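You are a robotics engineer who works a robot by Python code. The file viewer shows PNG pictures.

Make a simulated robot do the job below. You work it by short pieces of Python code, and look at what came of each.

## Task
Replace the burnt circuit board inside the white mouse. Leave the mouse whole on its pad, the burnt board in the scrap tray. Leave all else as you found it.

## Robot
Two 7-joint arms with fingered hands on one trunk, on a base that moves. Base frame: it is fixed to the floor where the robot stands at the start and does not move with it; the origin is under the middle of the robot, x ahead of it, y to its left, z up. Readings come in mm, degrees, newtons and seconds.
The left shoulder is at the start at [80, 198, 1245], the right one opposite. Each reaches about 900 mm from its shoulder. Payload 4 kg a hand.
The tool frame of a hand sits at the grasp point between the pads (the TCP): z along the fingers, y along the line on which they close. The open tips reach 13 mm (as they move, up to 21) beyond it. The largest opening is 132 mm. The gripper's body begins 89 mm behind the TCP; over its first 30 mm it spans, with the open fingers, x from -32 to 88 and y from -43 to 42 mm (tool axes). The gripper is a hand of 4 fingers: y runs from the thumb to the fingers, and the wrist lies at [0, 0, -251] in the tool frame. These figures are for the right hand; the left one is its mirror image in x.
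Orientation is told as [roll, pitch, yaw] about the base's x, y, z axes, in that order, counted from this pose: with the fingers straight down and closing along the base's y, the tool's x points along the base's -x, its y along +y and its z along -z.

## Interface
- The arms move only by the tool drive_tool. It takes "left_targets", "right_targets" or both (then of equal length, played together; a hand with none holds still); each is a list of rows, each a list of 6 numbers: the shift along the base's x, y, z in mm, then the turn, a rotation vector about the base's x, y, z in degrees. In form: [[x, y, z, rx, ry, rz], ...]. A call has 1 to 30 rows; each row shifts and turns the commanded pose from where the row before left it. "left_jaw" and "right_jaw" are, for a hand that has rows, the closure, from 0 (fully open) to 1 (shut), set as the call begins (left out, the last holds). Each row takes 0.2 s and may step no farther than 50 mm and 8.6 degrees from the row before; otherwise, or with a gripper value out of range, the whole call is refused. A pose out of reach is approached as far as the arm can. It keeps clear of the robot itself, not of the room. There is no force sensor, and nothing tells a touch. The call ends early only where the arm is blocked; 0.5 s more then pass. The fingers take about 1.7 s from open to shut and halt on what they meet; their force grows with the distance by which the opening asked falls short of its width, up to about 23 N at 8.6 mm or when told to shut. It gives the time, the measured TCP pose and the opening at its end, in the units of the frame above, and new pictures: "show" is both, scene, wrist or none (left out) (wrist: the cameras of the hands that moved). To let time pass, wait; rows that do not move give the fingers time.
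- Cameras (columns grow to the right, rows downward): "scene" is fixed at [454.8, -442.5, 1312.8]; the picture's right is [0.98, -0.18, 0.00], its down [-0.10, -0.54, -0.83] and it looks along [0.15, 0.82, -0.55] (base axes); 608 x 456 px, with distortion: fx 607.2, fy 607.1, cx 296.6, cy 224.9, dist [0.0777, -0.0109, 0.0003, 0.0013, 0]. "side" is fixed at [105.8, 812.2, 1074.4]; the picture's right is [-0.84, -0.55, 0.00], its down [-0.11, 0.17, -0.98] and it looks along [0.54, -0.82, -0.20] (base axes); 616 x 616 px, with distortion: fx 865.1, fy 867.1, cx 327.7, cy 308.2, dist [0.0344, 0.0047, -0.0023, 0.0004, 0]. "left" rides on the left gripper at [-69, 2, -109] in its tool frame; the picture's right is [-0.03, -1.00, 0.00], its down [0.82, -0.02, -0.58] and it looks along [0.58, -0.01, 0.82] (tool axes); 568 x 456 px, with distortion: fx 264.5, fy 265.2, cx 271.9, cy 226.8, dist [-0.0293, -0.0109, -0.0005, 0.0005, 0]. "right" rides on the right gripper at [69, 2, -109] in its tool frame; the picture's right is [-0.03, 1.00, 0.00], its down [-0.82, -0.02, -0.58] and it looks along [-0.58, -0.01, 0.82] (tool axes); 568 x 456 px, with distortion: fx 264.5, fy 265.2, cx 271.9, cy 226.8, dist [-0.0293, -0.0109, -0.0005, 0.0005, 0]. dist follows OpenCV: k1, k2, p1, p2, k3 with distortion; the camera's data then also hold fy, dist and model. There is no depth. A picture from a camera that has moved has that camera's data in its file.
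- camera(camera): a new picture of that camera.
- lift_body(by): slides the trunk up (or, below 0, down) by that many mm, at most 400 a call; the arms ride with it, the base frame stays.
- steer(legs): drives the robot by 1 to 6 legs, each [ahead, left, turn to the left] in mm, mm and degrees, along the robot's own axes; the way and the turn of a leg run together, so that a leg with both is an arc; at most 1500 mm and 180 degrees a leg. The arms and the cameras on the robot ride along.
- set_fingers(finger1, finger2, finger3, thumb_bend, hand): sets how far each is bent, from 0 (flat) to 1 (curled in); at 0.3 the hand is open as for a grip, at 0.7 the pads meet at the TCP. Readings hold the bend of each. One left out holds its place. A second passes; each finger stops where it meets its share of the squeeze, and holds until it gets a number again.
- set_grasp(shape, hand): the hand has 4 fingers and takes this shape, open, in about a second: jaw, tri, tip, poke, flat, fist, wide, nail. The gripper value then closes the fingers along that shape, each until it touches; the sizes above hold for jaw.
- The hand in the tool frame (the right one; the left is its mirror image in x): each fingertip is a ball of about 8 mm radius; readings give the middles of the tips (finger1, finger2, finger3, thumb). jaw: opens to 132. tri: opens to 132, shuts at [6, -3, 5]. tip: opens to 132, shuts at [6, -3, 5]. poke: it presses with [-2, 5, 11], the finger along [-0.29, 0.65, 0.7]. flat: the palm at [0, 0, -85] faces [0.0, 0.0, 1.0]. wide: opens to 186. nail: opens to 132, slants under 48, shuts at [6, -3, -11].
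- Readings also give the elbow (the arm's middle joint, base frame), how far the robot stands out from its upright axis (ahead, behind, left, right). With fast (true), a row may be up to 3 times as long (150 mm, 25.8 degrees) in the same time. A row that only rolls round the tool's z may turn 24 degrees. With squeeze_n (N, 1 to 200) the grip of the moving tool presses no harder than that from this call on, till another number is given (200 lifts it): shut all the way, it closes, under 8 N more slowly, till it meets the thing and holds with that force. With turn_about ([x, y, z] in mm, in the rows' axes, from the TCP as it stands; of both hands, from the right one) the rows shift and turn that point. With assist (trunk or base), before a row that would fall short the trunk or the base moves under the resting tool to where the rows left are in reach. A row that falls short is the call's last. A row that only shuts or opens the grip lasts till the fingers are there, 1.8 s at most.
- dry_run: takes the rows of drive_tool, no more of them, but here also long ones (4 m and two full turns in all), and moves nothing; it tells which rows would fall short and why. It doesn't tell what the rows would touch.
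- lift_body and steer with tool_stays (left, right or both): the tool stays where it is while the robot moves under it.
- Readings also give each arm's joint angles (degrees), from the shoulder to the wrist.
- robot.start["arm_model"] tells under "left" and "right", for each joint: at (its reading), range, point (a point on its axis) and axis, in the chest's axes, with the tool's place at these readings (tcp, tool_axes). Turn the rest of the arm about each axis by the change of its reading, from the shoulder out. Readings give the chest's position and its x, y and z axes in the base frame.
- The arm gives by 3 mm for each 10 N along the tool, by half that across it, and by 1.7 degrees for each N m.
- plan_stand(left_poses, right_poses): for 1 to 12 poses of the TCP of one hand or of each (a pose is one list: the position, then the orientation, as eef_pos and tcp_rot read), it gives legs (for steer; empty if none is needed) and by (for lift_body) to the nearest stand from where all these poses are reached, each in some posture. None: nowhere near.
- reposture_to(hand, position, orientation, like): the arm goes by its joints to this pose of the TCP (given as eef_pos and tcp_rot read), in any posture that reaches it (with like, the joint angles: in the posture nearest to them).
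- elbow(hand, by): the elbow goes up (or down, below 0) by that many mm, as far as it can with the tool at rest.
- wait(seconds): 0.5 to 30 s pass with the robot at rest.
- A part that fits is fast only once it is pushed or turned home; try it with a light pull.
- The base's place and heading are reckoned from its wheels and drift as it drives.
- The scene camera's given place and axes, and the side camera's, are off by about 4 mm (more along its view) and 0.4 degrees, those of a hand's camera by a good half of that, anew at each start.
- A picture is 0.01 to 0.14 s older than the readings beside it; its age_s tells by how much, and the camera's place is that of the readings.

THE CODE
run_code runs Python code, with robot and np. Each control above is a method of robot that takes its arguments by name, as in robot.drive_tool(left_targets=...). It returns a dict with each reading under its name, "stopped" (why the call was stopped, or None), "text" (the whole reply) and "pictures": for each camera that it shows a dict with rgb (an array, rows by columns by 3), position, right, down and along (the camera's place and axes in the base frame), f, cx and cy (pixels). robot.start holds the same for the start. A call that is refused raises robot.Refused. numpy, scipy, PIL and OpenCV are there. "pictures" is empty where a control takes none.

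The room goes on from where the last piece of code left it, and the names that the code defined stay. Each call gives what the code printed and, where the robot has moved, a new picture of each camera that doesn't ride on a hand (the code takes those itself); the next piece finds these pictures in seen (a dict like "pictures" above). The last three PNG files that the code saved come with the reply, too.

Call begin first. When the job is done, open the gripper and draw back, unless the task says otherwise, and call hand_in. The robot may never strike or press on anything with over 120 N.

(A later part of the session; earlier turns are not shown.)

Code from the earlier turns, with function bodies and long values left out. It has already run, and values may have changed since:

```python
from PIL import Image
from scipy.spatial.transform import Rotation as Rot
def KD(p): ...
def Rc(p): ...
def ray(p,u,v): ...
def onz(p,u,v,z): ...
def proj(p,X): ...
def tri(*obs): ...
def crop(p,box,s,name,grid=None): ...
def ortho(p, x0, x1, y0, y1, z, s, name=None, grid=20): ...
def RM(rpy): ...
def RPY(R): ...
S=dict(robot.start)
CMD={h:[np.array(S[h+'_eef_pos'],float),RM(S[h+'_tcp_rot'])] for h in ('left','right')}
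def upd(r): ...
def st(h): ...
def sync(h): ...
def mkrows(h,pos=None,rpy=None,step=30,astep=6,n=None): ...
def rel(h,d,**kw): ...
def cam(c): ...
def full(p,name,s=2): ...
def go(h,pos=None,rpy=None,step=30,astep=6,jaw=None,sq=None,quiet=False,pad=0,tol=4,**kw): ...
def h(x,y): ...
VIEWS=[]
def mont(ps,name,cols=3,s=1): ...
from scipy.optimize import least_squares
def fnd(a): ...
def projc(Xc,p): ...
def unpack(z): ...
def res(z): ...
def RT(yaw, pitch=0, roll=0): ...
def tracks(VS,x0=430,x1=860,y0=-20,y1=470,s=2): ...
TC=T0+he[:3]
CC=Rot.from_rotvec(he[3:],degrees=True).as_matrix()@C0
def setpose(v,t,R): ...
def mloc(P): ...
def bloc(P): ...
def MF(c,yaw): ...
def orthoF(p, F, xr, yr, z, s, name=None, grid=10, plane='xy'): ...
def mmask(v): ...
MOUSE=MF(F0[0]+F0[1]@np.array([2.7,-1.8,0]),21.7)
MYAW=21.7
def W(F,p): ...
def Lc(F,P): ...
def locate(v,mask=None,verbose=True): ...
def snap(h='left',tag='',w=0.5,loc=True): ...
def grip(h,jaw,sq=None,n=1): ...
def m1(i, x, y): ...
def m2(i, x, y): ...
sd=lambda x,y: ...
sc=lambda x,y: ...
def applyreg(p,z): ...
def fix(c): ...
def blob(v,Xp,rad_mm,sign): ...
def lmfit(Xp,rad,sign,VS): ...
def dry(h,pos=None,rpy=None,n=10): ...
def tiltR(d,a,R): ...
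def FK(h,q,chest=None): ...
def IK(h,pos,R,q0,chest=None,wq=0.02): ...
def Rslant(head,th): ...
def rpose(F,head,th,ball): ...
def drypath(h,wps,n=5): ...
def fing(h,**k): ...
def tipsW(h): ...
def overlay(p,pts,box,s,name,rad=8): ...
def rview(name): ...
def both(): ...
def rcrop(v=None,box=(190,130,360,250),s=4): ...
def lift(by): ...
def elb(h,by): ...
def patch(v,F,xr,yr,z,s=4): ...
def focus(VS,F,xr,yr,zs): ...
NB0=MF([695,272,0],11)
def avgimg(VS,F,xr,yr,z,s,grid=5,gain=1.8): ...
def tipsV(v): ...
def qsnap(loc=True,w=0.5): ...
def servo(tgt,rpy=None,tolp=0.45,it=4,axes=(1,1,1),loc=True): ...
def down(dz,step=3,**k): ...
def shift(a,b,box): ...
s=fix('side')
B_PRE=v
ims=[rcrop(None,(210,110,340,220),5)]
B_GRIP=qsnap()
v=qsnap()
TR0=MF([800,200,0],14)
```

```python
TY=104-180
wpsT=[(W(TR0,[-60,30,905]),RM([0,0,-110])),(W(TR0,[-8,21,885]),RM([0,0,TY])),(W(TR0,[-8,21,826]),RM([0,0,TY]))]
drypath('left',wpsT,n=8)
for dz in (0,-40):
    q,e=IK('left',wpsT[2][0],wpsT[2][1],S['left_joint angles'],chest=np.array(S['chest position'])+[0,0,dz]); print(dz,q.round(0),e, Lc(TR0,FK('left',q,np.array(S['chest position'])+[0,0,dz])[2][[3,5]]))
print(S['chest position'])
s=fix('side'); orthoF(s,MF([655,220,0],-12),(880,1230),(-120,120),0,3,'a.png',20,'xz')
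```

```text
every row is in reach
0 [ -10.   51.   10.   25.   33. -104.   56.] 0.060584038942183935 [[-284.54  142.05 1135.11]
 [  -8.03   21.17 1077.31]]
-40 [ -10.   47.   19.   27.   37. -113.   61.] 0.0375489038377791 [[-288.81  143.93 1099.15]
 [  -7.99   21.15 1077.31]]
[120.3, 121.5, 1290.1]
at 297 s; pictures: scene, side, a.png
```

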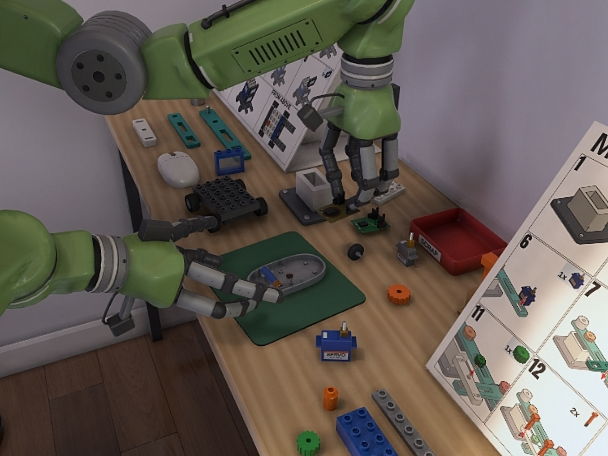

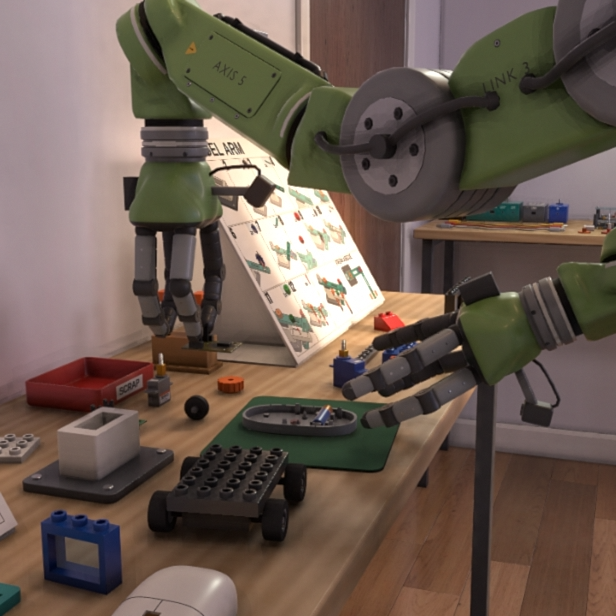

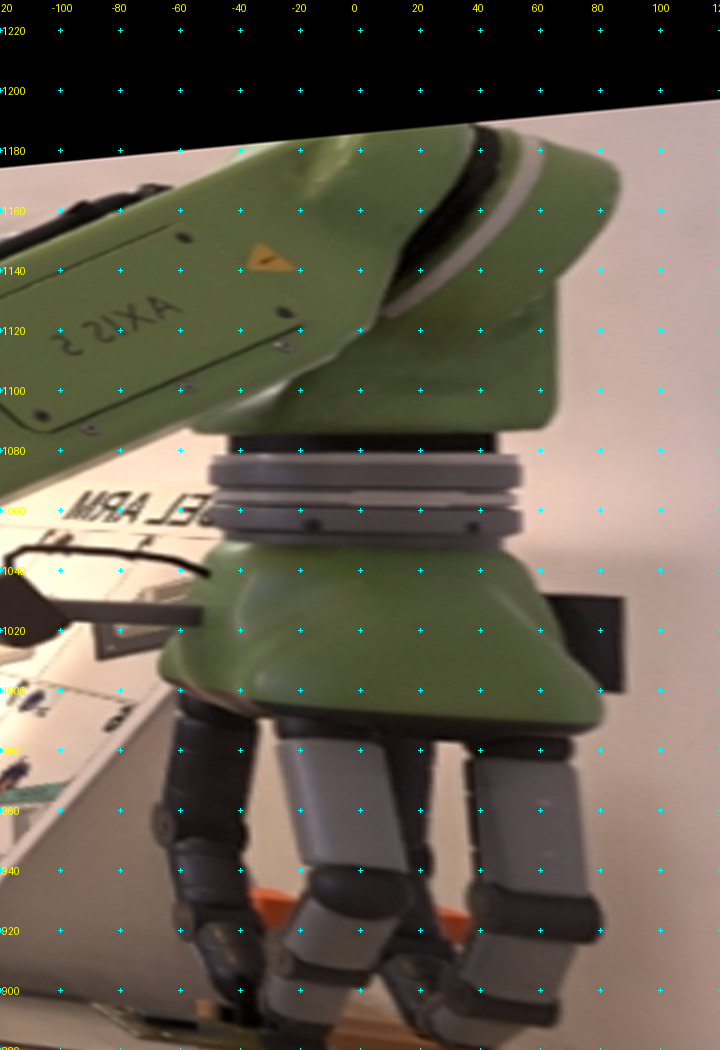

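```python
RTr=tiltR(TR0[1][:2,0],6,RM([0,0,TY]))
go('left',W(TR0,[-70,35,910]),[0,0,-110],step=20,astep=5)
go('left',W(TR0,[-12,22,880]),RTr,step=12,astep=4)
v=qsnap(loc=False); full(v,'a.png'); print(Lc(TR0,v['tcp']),S['left_joint angles'])
```

```text
left pos [723.7 218.4 908.4] rot [   0.1    0.1 -109.8] w 13.6 cmd [723.61 217.03 910.  ] [   0.    0. -110.] t 299.6
left pos [782.8 221.4 878.5] rot [  6.   -0.3 -75.9] w 13.6 cmd [783.03 218.44 880.  ] [  6.   0. -76.] t 301.9
[-11.93  22.8  876.99] [-10.6, 32.4, 34.9, 30.6, 34.5, -112.4, 61.2]
at 302 s; pictures: scene, side, a.png
```

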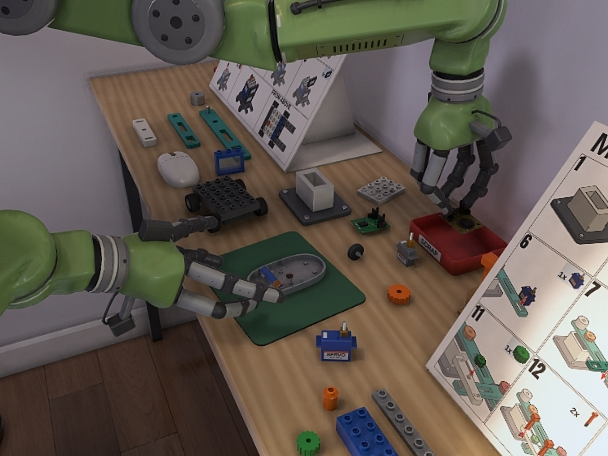

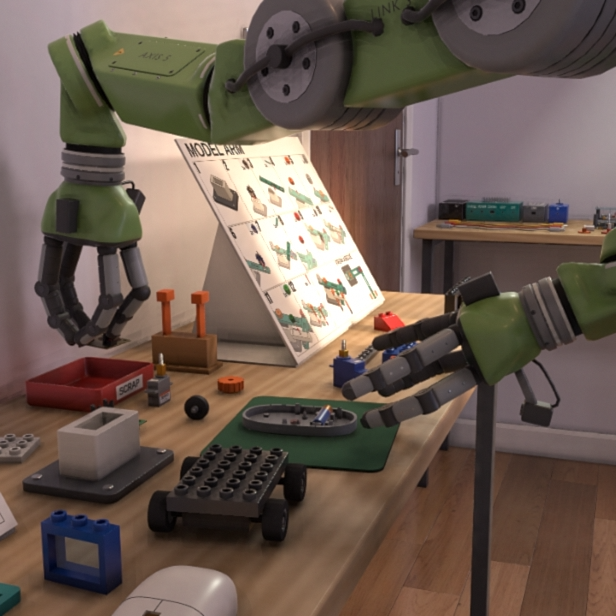

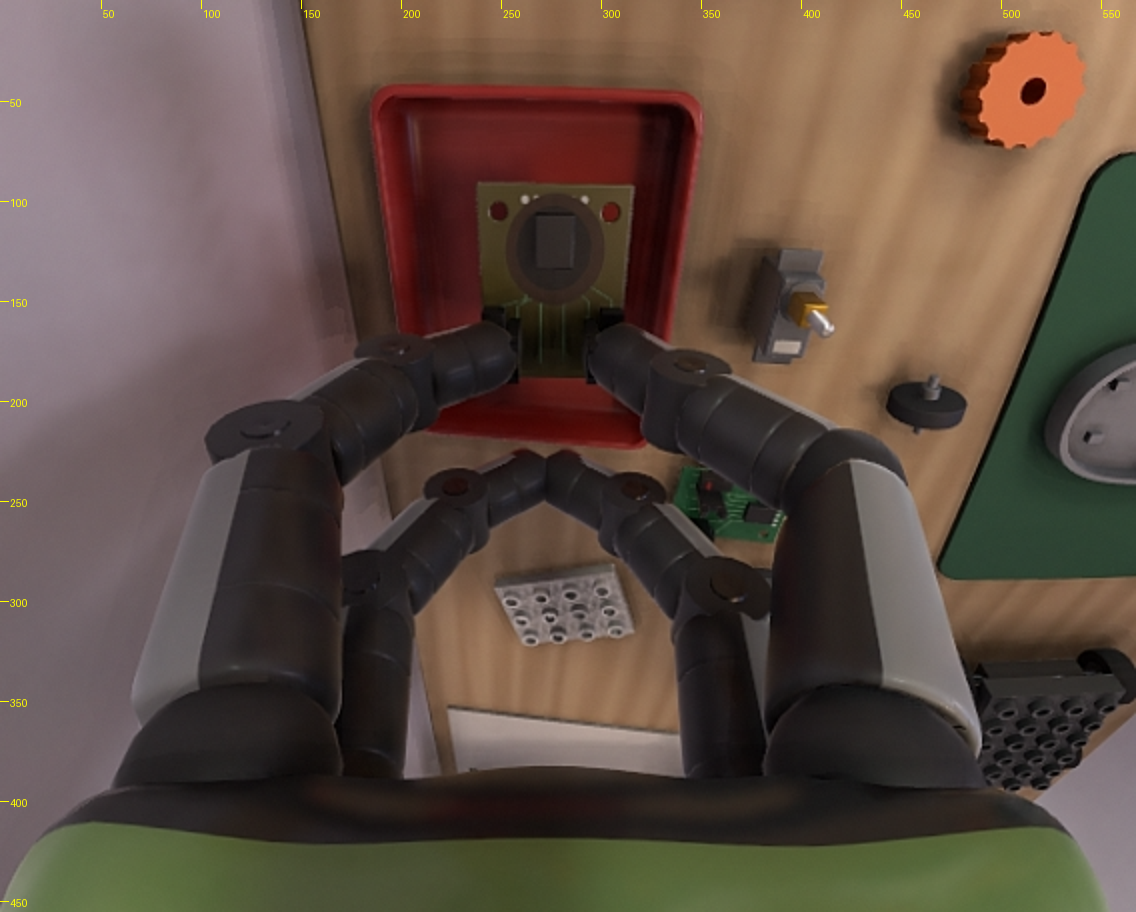

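```python
go('left',W(TR0,[-3,22,850]),step=8)
go('left',W(TR0,[-3,22,834]),step=5)
ref=qsnap(loc=False); print(Lc(TR0,ref['tcp']))
for k in range(4):
    down(1.7,step=1); v=qsnap(loc=False); print(CMD['left'][0][2].round(1),v['tcp'][2].round(2),shift(ref,v,(245,95,310,130)))
    if np.abs(shift(ref,v,(245,95,310,130))[0]).max()>0.7 or v['tcp'][2]<826.5: break
full(v,'a.png')
```

```text
left pos [792.5 220.8 848. ] rot [  6.   -0.3 -76. ] w 13.5 cmd [791.77 220.62 850.  ] [  6.   0. -76.] t 303.5
left pos [793.5 221.6 833.8] rot [  6.1  -0.3 -76. ] w 13.5 cmd [791.77 220.62 834.  ] [  6.   0. -76.] t 304.8
[ -2.17  22.5  833.17]
832.3 831.8 (array([0., 0.]), 1.0)
830.6 829.19 (array([0., 0.]), 0.99)
828.9 828.36 (array([ 0. , -0.5]), 0.97)
827.2 826.72 (array([ 0.5, -1. ]), 0.94)
at 310 s; pictures: scene, side, a.png
```

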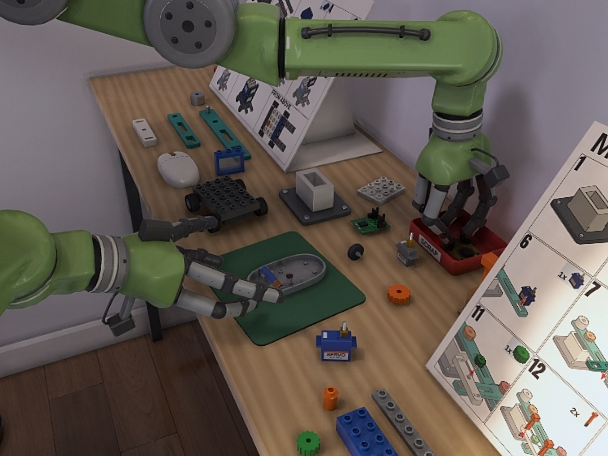

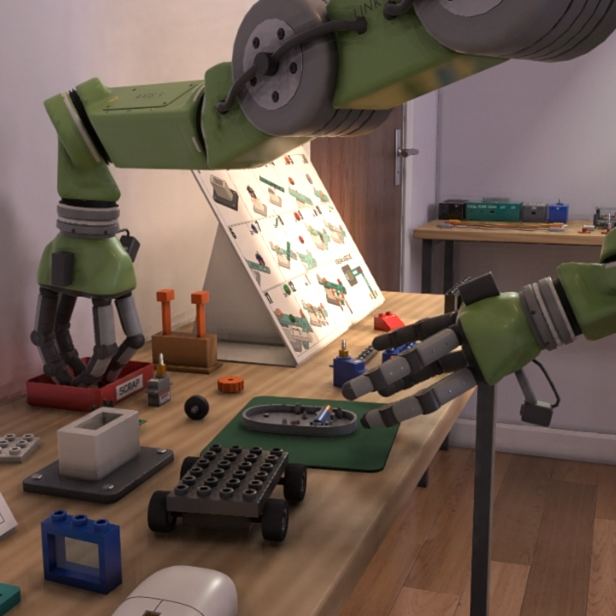

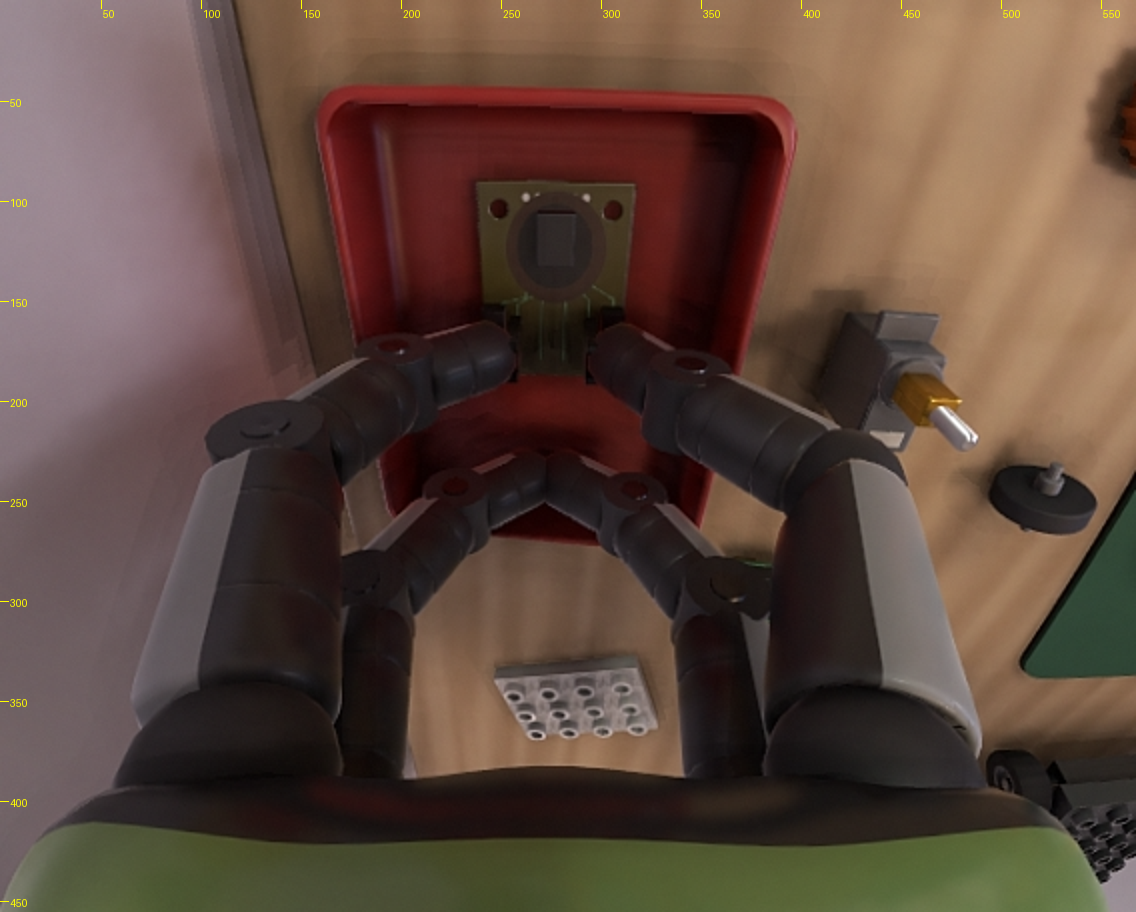

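```python
down(-1,step=1)
grip('left',0.77,n=3)
down(-20,step=5); down(-40,step=10)
v=qsnap(loc=False); full(v,'a.png')
go('left',W(TR0,[-70,50,910]),[0,0,-110],step=15,astep=5)
# spare board frame: origin midway between holes
NB=MF(W(NB0,[-19.2,1.3,0]),11+0.75); NYAW=11.75
go('left',W(NB,[47.9,0,880]),[0,0,NYAW-180],step=15,astep=6)
grip('left',0.72,sq=23,n=1)
NV1=qsnap()
go('left',W(NB,[47.9,0,852]),step=10)
NV2=servo(W(NB,[47.9,0,848]),[0,0,NYAW-180],it=2)
orthoF(NV2,NB,(-15,55),(-25,25),809,14,'b.png',5)
crop(cam('right'),(215,130,350,200),10,'c.png'); Image.open('c.png').rotate(180).save('c.png')
```

```text
w 30.2 tips [[-17.7, 22.6, 5.4], [18.4, 22.9, 5.0], [17.7, -22.3, 5.5], [-19.5, -23.5, 5.2]] bend [0.61, 0.61, 0.61, 0.61]
left pos [718.4 231.6 907.7] rot [   0.1    0.1 -109.9] w 30.2 cmd [719.98 231.58 910.  ] [   0.    0. -110.] t 316.6
left pos [722.5 281.2 878.2] rot [   0.    -0.2 -168.4] w 30.2 cmd [722.8  279.37 880.  ] [   0.      0.   -168.25] t 319.0
w 36.1 tips [[-18.3, 26.5, 4.7], [18.2, 25.3, 5.8], [18.0, -26.7, 5.1], [-18.5, -25.2, 5.3]] bend [0.59, 0.59, 0.59, 0.59]
left pos [722.9 282.3 852.4] rot [  -0.1   -0.2 -168.1] w 36.5 cmd [722.8  279.37 852.  ] [   0.      0.   -168.25] t 320.9
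servo it 2 err [ 1.02  0.19 -0.09] [-0.02 -0.17 -0.13] cmd-act [ 1.53 -2.24  1.16]
at 323 s; pictures: scene, side, a.png, b.png, c.png
```

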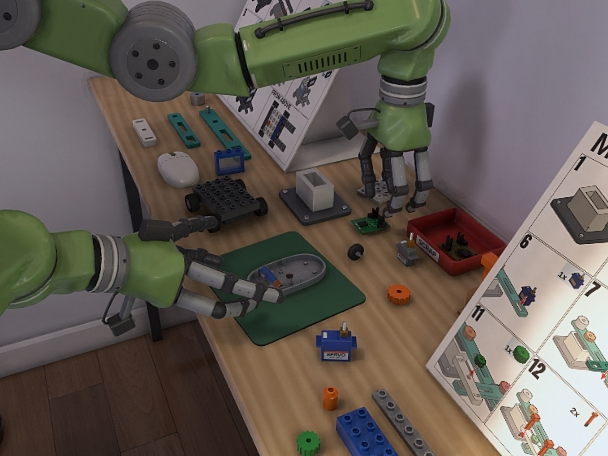

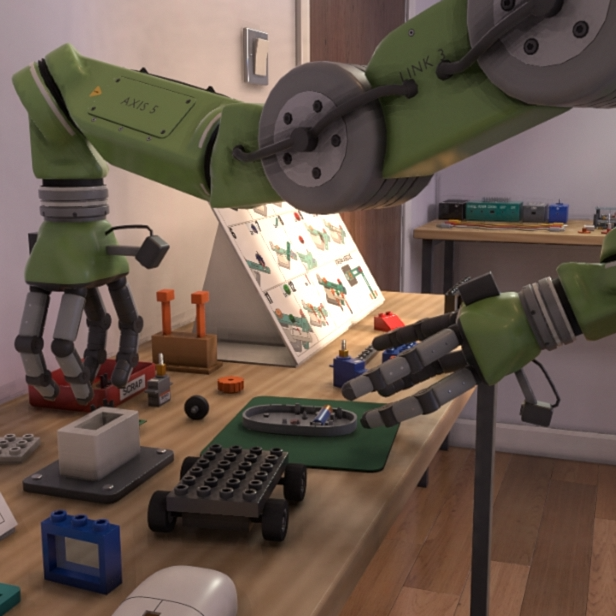

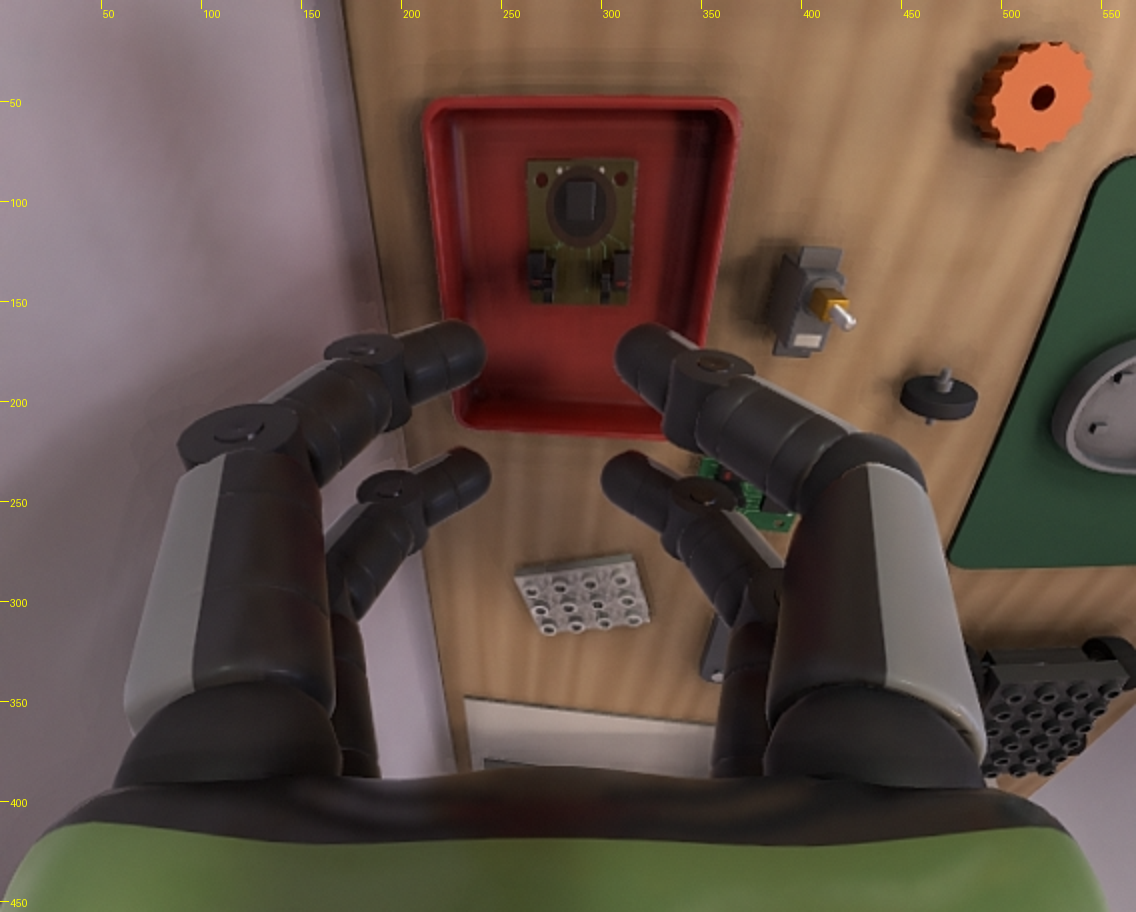

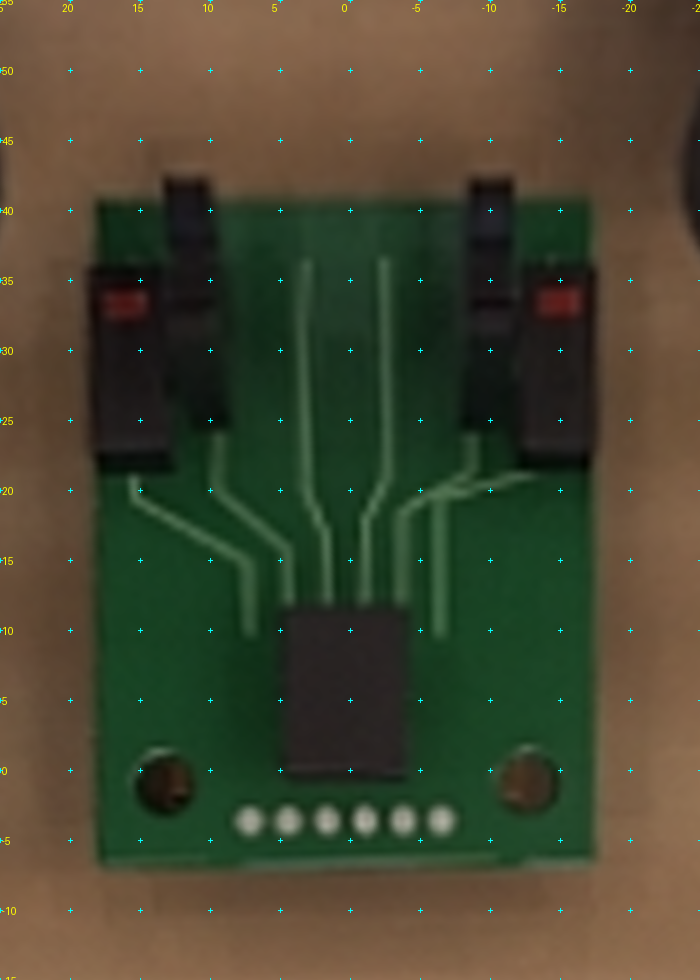

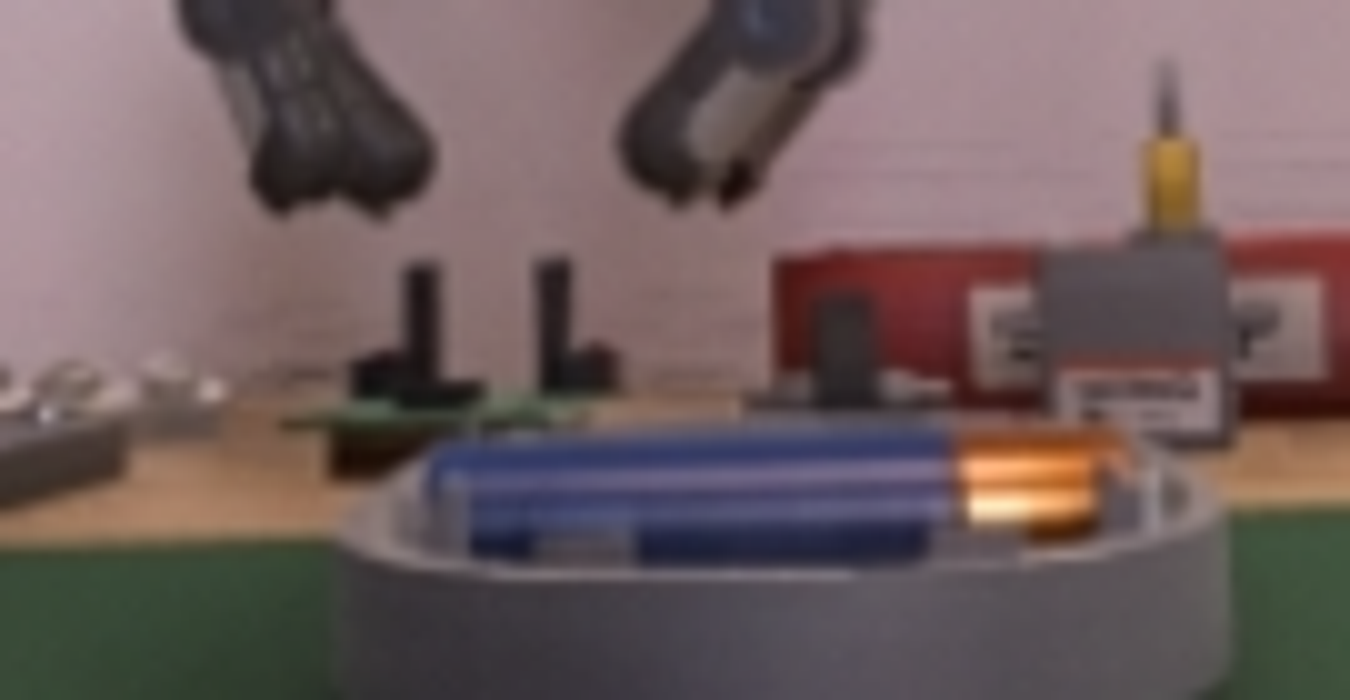

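```python
grip('left',0.785,sq=23,n=2)
go('left',CMD['left'][0]+W(NB,[46.7,0.2,836])-NV2['tcp'],step=4,tol=8)
v=servo(W(NB,[46.7,0.2,836]),[0,0,NYAW-180-0.1],it=2); print(Lc(NB,tipsV(v)),Lc(TR0,tipsV(v))[1])
down(6.5,step=2.5)
v=servo(W(NB,[46.7,0.2,829.4]),[0,0,NYAW-180-0.1],it=3); N_PRE=v; print(Lc(NB,v['tcp']))
mont([Image.fromarray(q['rgb']).crop((200,60,350,280)).resize((750,1100),Image.BICUBIC) for q in (B_PRE,N_PRE)],'a.png',2)
```

```text
w 26.4 tips [[-17.5, 22.3, 4.7], [18.5, 22.8, 5.6], [18.0, -22.1, 5.2], [-19.1, -21.2, 5.7]] bend [0.62, 0.62, 0.62, 0.62]
left pos [724.4 277.5 837. ] rot [   0.3    0.2 -168.3] w 26.6 cmd [723.12 277.08 837.16] [   0.06    0.23 -168.4 ] t 325.6
servo it 2 err [-0.93  0.63  0.77] [0.08 0.15 0.42] cmd-act [-1.46 -1.15  1.38]
[[ 29.79 -22.76 830.53]
 [ 65.79 -23.59 829.72]
 [ 65.7   21.32 830.04]
 [ 28.59  20.76 829.45]] [-38.76  71.42 829.72]
servo it 3 err [-0.24 -0.33  0.06] [-0.02 -0.41 -0.06] cmd-act [-0.17 -2.64  2.39]
[ 47.     0.47 829.34]
at 333 s; pictures: scene, side, a.png
```

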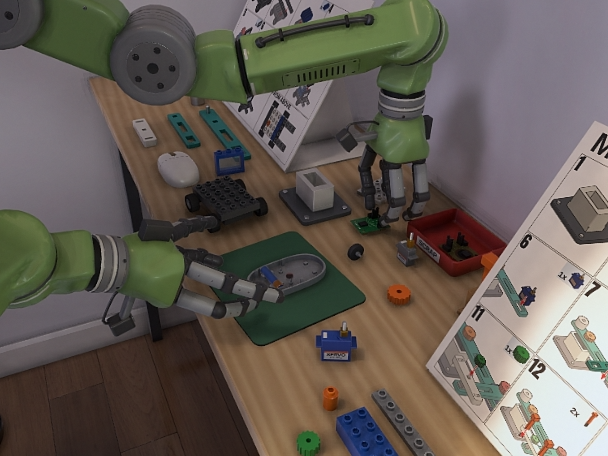

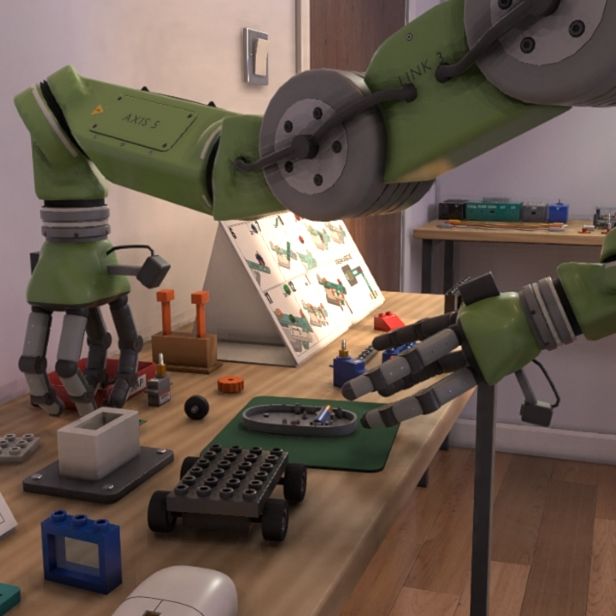

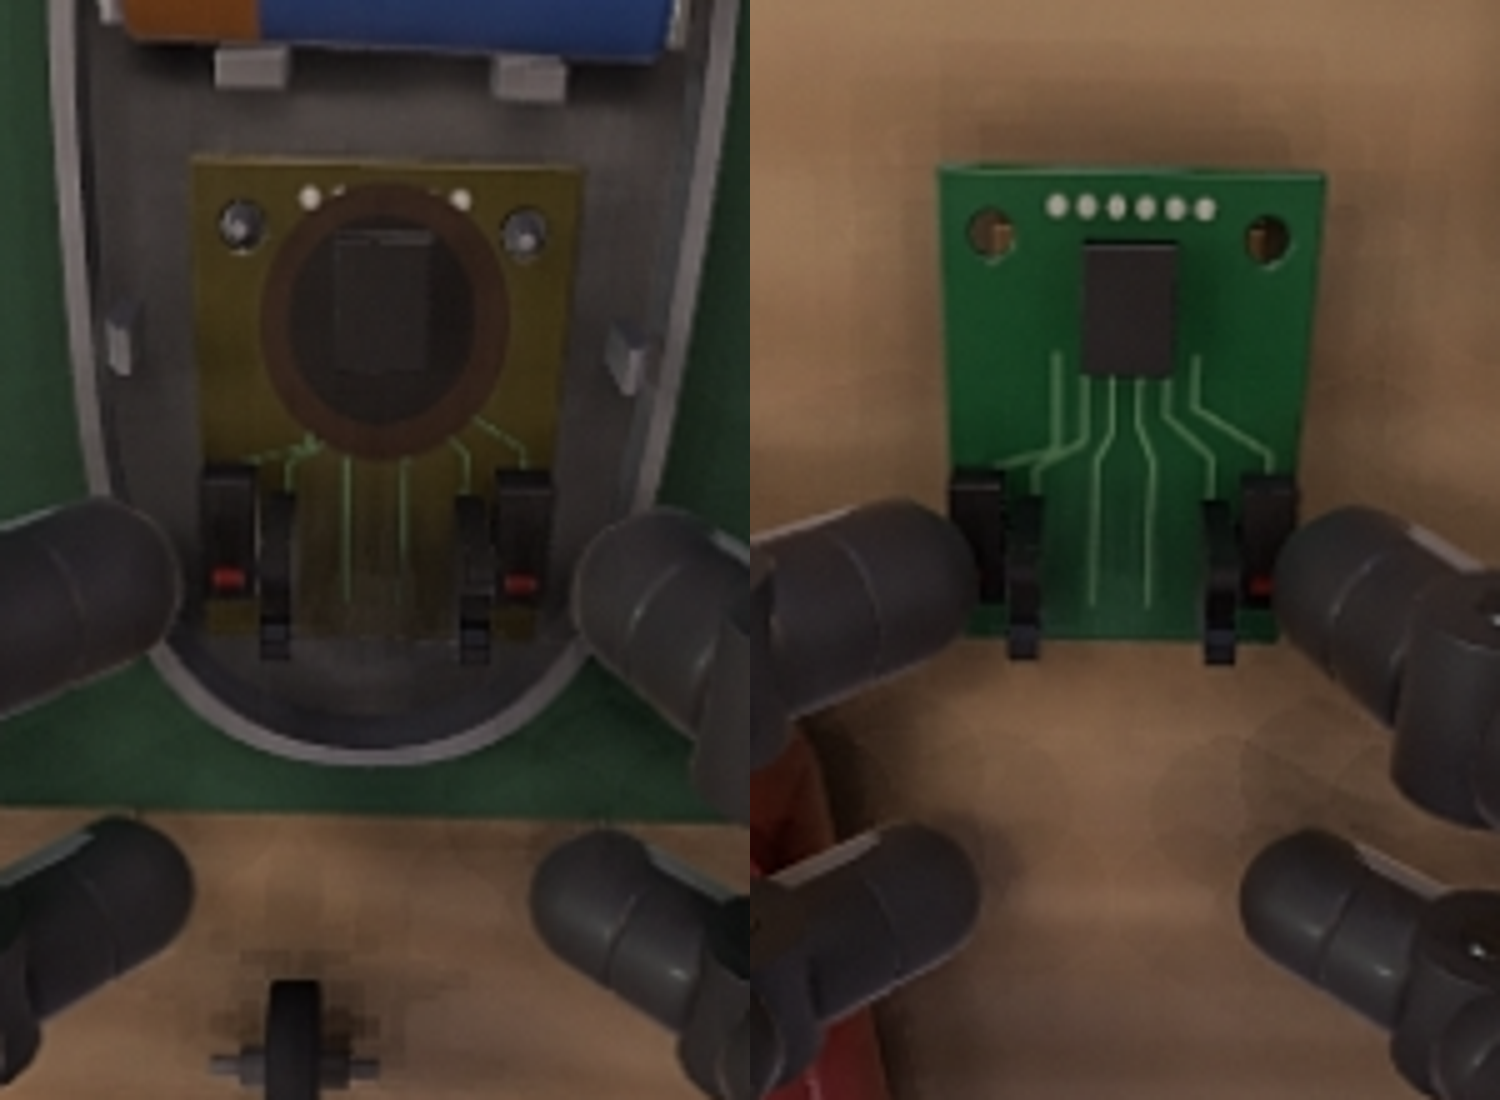

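```python
grip('left',1.0,sq=6,n=3)
grip('left',1.0,sq=12,n=2)
N_GRIP=qsnap()
down(-4,step=1.5); a=qsnap()
down(-12,step=4); down(-35,step=10)
b=qsnap()
go('left',W(MOUSE,[75,-3,880]),[0,0,MYAW-180],step=15); c=qsnap()
mont([Image.fromarray(q['rgb']).crop((200,20,350,260)).resize((450,720),Image.BICUBIC) for q in (N_GRIP,a,b,c)],'a.png',4)
full(c,'b.png')
```

```text
w 9.8 tips [[-17.8, 18.6, 5.1], [18.3, 7.0, 6.3], [18.4, -7.0, 5.7], [-18.9, -17.1, 6.8]] bend [0.63, 0.7, 0.7, 0.65]
w 10.1 tips [[-17.3, 16.6, 5.6], [18.0, 4.8, 4.3], [18.4, -6.0, 3.9], [-19.4, -14.7, 5.0]] bend [0.65, 0.71, 0.71, 0.66]
left pos [622.2 202.4 878.5] rot [  -0.1    0.3 -158.2] w 10.1 cmd [623.96 202.23 880.  ] [   0.     0.  -158.3] t 341.7
at 342 s; pictures: scene, side, a.png, b.png
```

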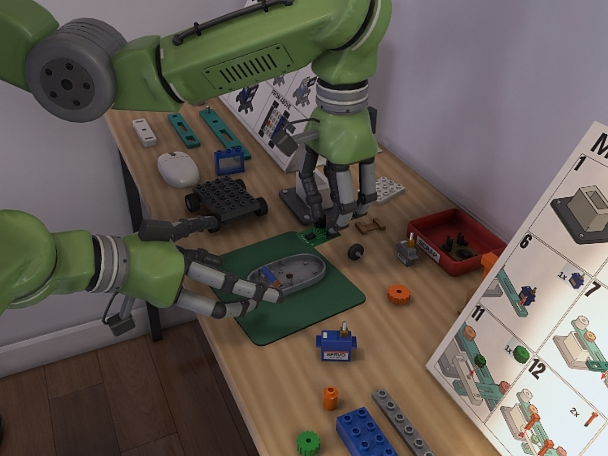

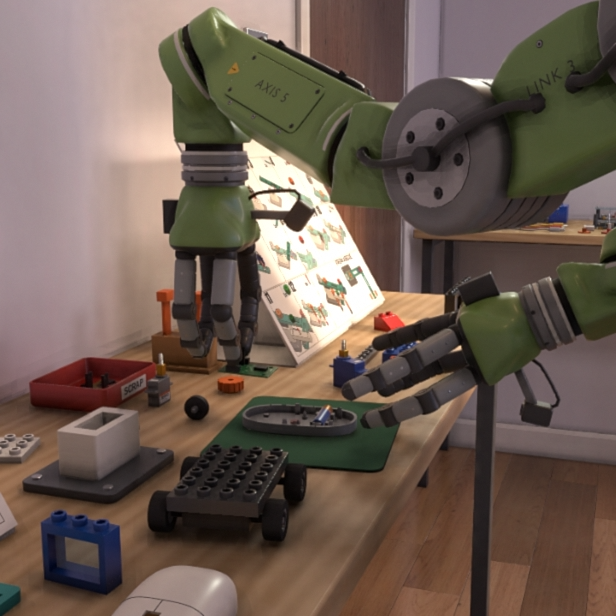

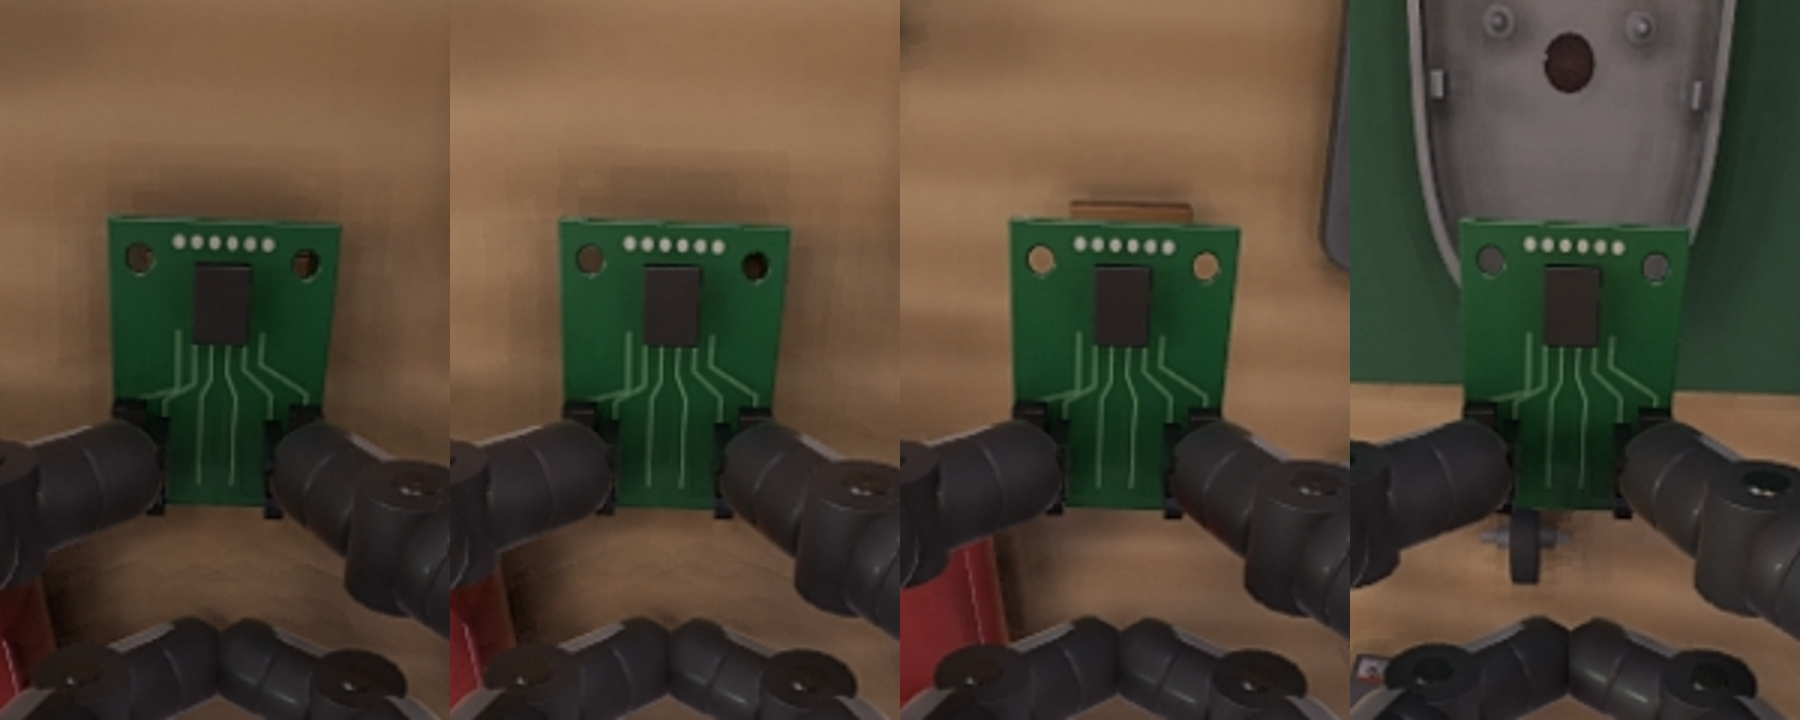

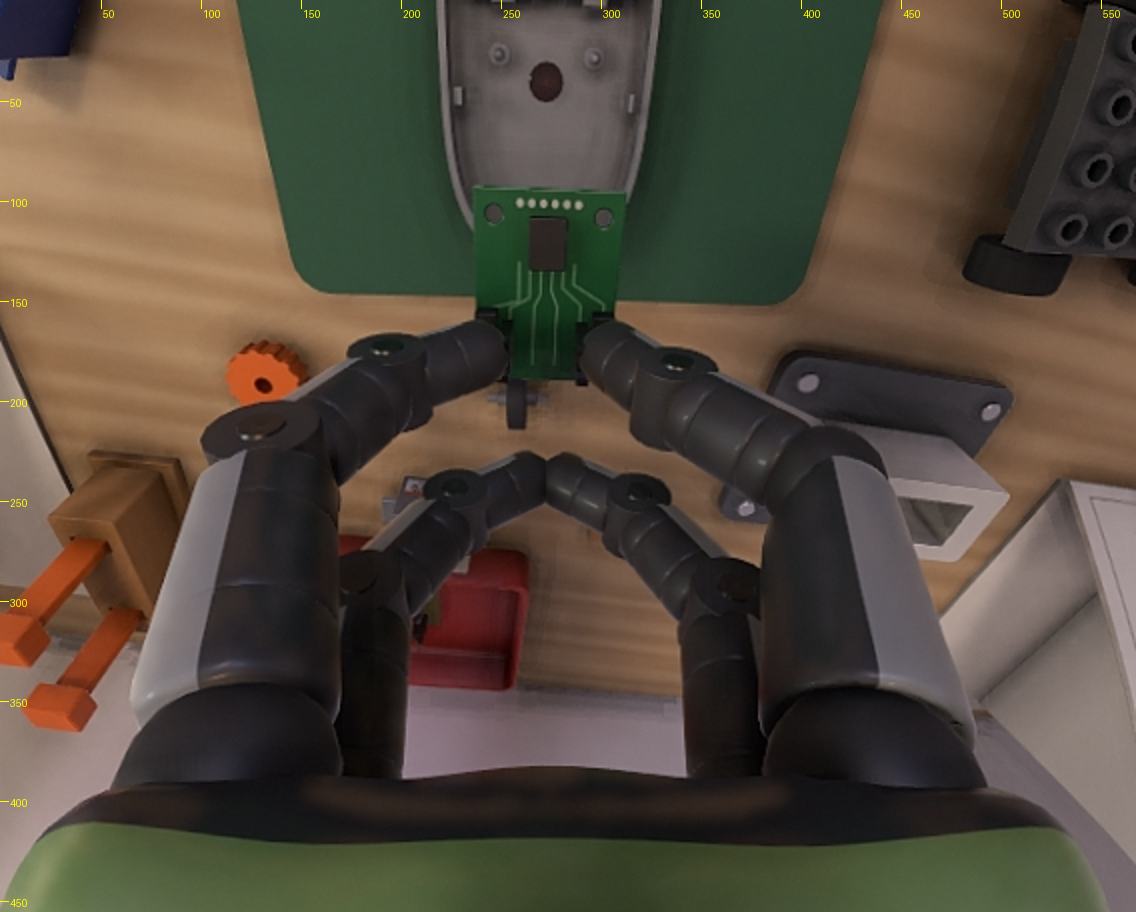

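```python
from scipy.ndimage import map_coordinates, gaussian_filter
# board template, frame B: origin between the holes, on the top face
tp=np.array(orthoF(N_PRE,NB,(-10,45),(-22,22),809,10,None,0)).astype(float)
def cen(img,x,y,r,xr=(-10,45),yr=(-22,22),s=10):
    g=img[...,1]-img[...,0]; yy,xx=np.mgrid[:g.shape[0],:g.shape[1]]; X=xr[1]-(yy+.5)/s; Y=yr[1]-(xx+.5)/s
    m=((X-x)**2+(Y-y)**2<r*r)&(g<12); return np.array([X[m].mean(),Y[m].mean()])
hL=cen(tp,-1,13.3,3); hR=cen(tp,-1,-12.7,3); print(hL,hR)
BF=MF(W(NB,[*(hL+hR)/2,809]),NYAW+np.degrees(np.arctan2(-(hL-hR)[0],(hL-hR)[1])))
HS=np.linalg.norm(hL-hR)/2; print(HS)
gx,gy=np.meshgrid(np.arange(-5.0,41,.3),np.arange(-17,17,.3),indexing='ij'); gx=gx.ravel();gy=gy.ravel()
m=~((abs(gy)<5.5)&(gx>-0.8)&(gx<14))&~((gx>20)&(abs(gy)>5.5))
BP=np.stack([gx[m],gy[m],0*gx[m]],1)
def feat(v): a=v['rgb'].astype(float); return gaussian_filter(a[...,1]-a[...,0]*0.8,.7),gaussian_filter(a[...,1],.7)
def samp(fs,uv): return [map_coordinates(f,[uv[:,1],uv[:,0]],order=1) for f in fs]
BT=samp(feat(N_PRE),projc(((BP@BF[1].T+BF[0])-N_PRE['position'])@Rc(N_PRE).T,N_PRE))
hole=(np.hypot(BP[:,0],abs(BP[:,1])-HS)<3.2)
def inhand(v,init,prior=None):
    fs=feat(v); t0,R0_=init
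    def f(z):
        R=Rot.from_rotvec(z[3:],degrees=True).as_matrix()@R0_
        s=samp(fs,projc((BP@R.T+t0+z[:3]-TC)@CC.T,v)); out=[]
        for a,b,w in zip(s,BT,(hole|True,~hole)):
            A=np.stack([b[w],np.ones(w.sum())],1); k=np.linalg.lstsq(A,a[w],rcond=None)[0]; out.append((a[w]-A@k)/k[0])
        return np.concatenate(out)
    so=least_squares(f,np.zeros(6),loss='soft_l1',f_scale=4,diff_step=None,x_scale=[1,1,1,2,2,2]); z=so.x
    return (t0+z[:3],Rot.from_rotvec(z[3:],degrees=True).as_matrix()@R0_),z,np.sqrt(np.mean(so.fun**2))
I0=(N_PRE['R'].T@(BF[0]-N_PRE['tcp']),N_PRE['R'].T@BF[1]); print(I0[0])
I1=(I0[0]+np.array([0.3,1.3,0]),I0[1])
for q in (N_GRIP,a,b,c):
    IH,z,e=inhand(q,I1); print(IH[0],z[3:],round(e,1))
go('left',W(MOUSE,[60,-3,858]),step=8); d=qsnap()
mont([orthoF(q,MOUSE,(-12,12),(-24,18),z_,16,None,2) for q in (c,d) for z_ in (809,813.5)],'a.png',2)
```

```text
[-0.35 13.36] [ -0.3  -12.15]
12.756536855050696
[-47.19  -0.06  20.67]
[-47.37   0.75  20.41] [1.13 0.75 0.62] 1.6
[-46.95   0.7   21.03] [1.51 2.   0.68] 1.8
[-46.84   0.66  21.44] [1.54 2.93 0.76] 1.9
[-46.76   0.66  21.56] [1.35 1.21 0.84] 4.4
left pos [608.9 198.2 857.6] rot [   0.     0.1 -158.3] w 10.1 cmd [610.02 196.68 858.  ] [   0.     0.  -158.3] t 343.5
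at 344 s; pictures: scene, side, a.png
```

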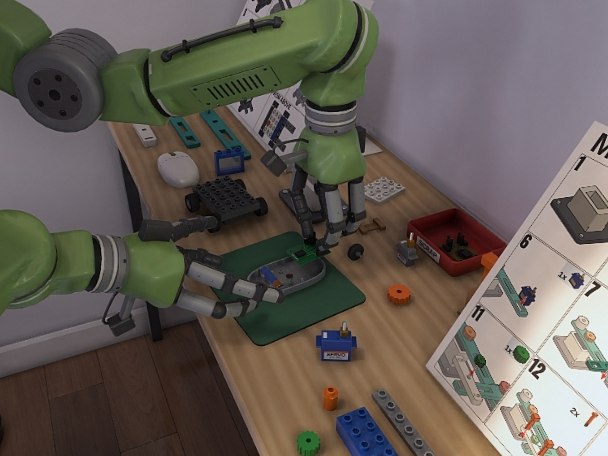

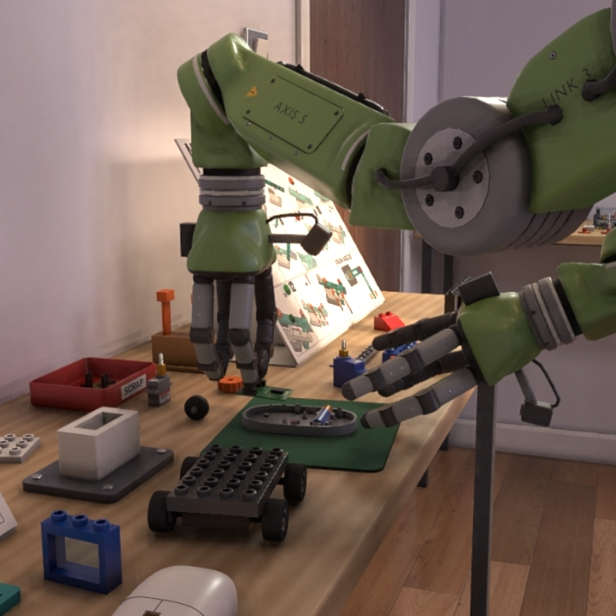

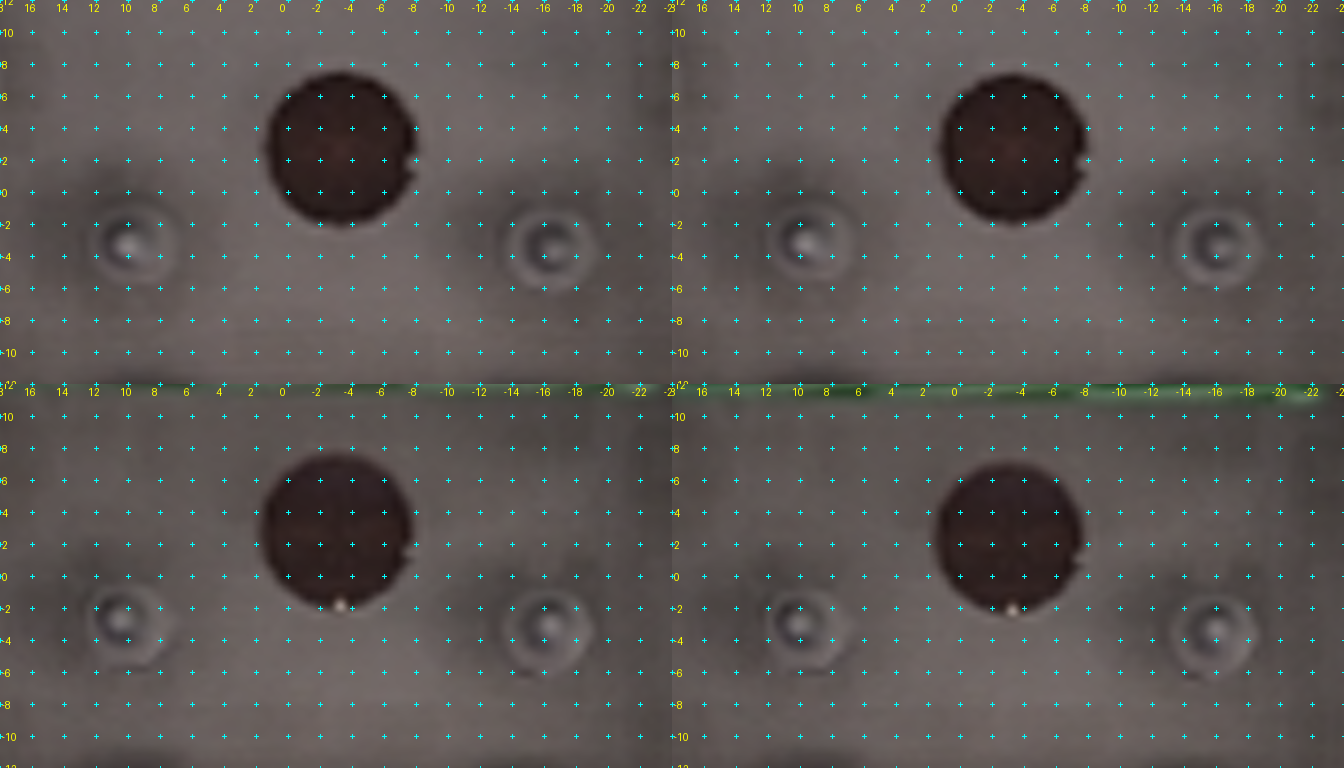

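```python
def board_tcp(IH,z,dx=0,dy=0,dyaw=0):
    Rb=MF([0,0,0],MYAW-0.4+dyaw)[1]; pb=W(MOUSE,[-3.25+dx,-3.1+dy,z])
    Rt=Rb@IH[1].T; return pb-Rt@IH[0],Rt
IH,z,e=inhand(d,I1); print(IH[0],z[3:],e)
IHm=(IH[0],Rot.from_rotvec([1.3,2.0,0.78],degrees=True).as_matrix()@I0[1])
pos,Rt=board_tcp(IHm,825); print(Lc(MOUSE,pos),RPY(Rt))
go('left',pos,Rt,step=6)
v=servo(pos,Rt,it=2); IH,z,e=inhand(v,I1); print(IH[0],z[3:],e)
IHm=(IH[0],IHm[1])
pos,Rt=board_tcp(IHm,817)
down(8,step=2.5)
v=servo(pos,Rt,it=4,tolp=0.35); IH,z,e=inhand(v,I1); print(IH[0],z[3:],e, Lc(MOUSE,v['tcp']+v['R']@IH[0]))
def boost(im,g=1.7): return Image.fromarray(np.clip(np.array(im)*g,0,255).astype('u1'))
boost(Image.fromarray(v['rgb']).crop((225,70,325,140)).resize((1400,980),Image.BICUBIC)).save('a.png')
s=fix('side'); orthoF(s,MOUSE,(800,840),(-30,60),-3,16,'b.png',5,'xz')
```

```text
[-46.75   0.65  21.53] [1.79 0.36 0.91] 4.643288077034192
[ 44.35  -1.83 844.53] [   1.18   -2.41 -158.09]
left pos [594.5 194.  843.5] rot [   1.    -2.5 -158.3] w 10.1 cmd [595.05 191.99 844.53] [   1.18   -2.41 -158.09] t 345.1
servo it 2 err [-0.02  0.34  0.51] [ 0.48  0.24 -0.25] cmd-act [-0.19 -1.3   1.29]
[-46.72   0.6   21.49] [0.41 1.77 1.02] 3.425286192253275
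servo it 4 err [-0.61  0.51  0.81] [ 0.4  -0.04  0.16] cmd-act [-0.25 -1.79  2.26]
[-46.68   0.57  21.57] [0.23 1.79 1.08] 3.5044103914922666 [ -2.91  -3.77 816.27]
at 353 s; pictures: scene, side, a.png, b.png
```

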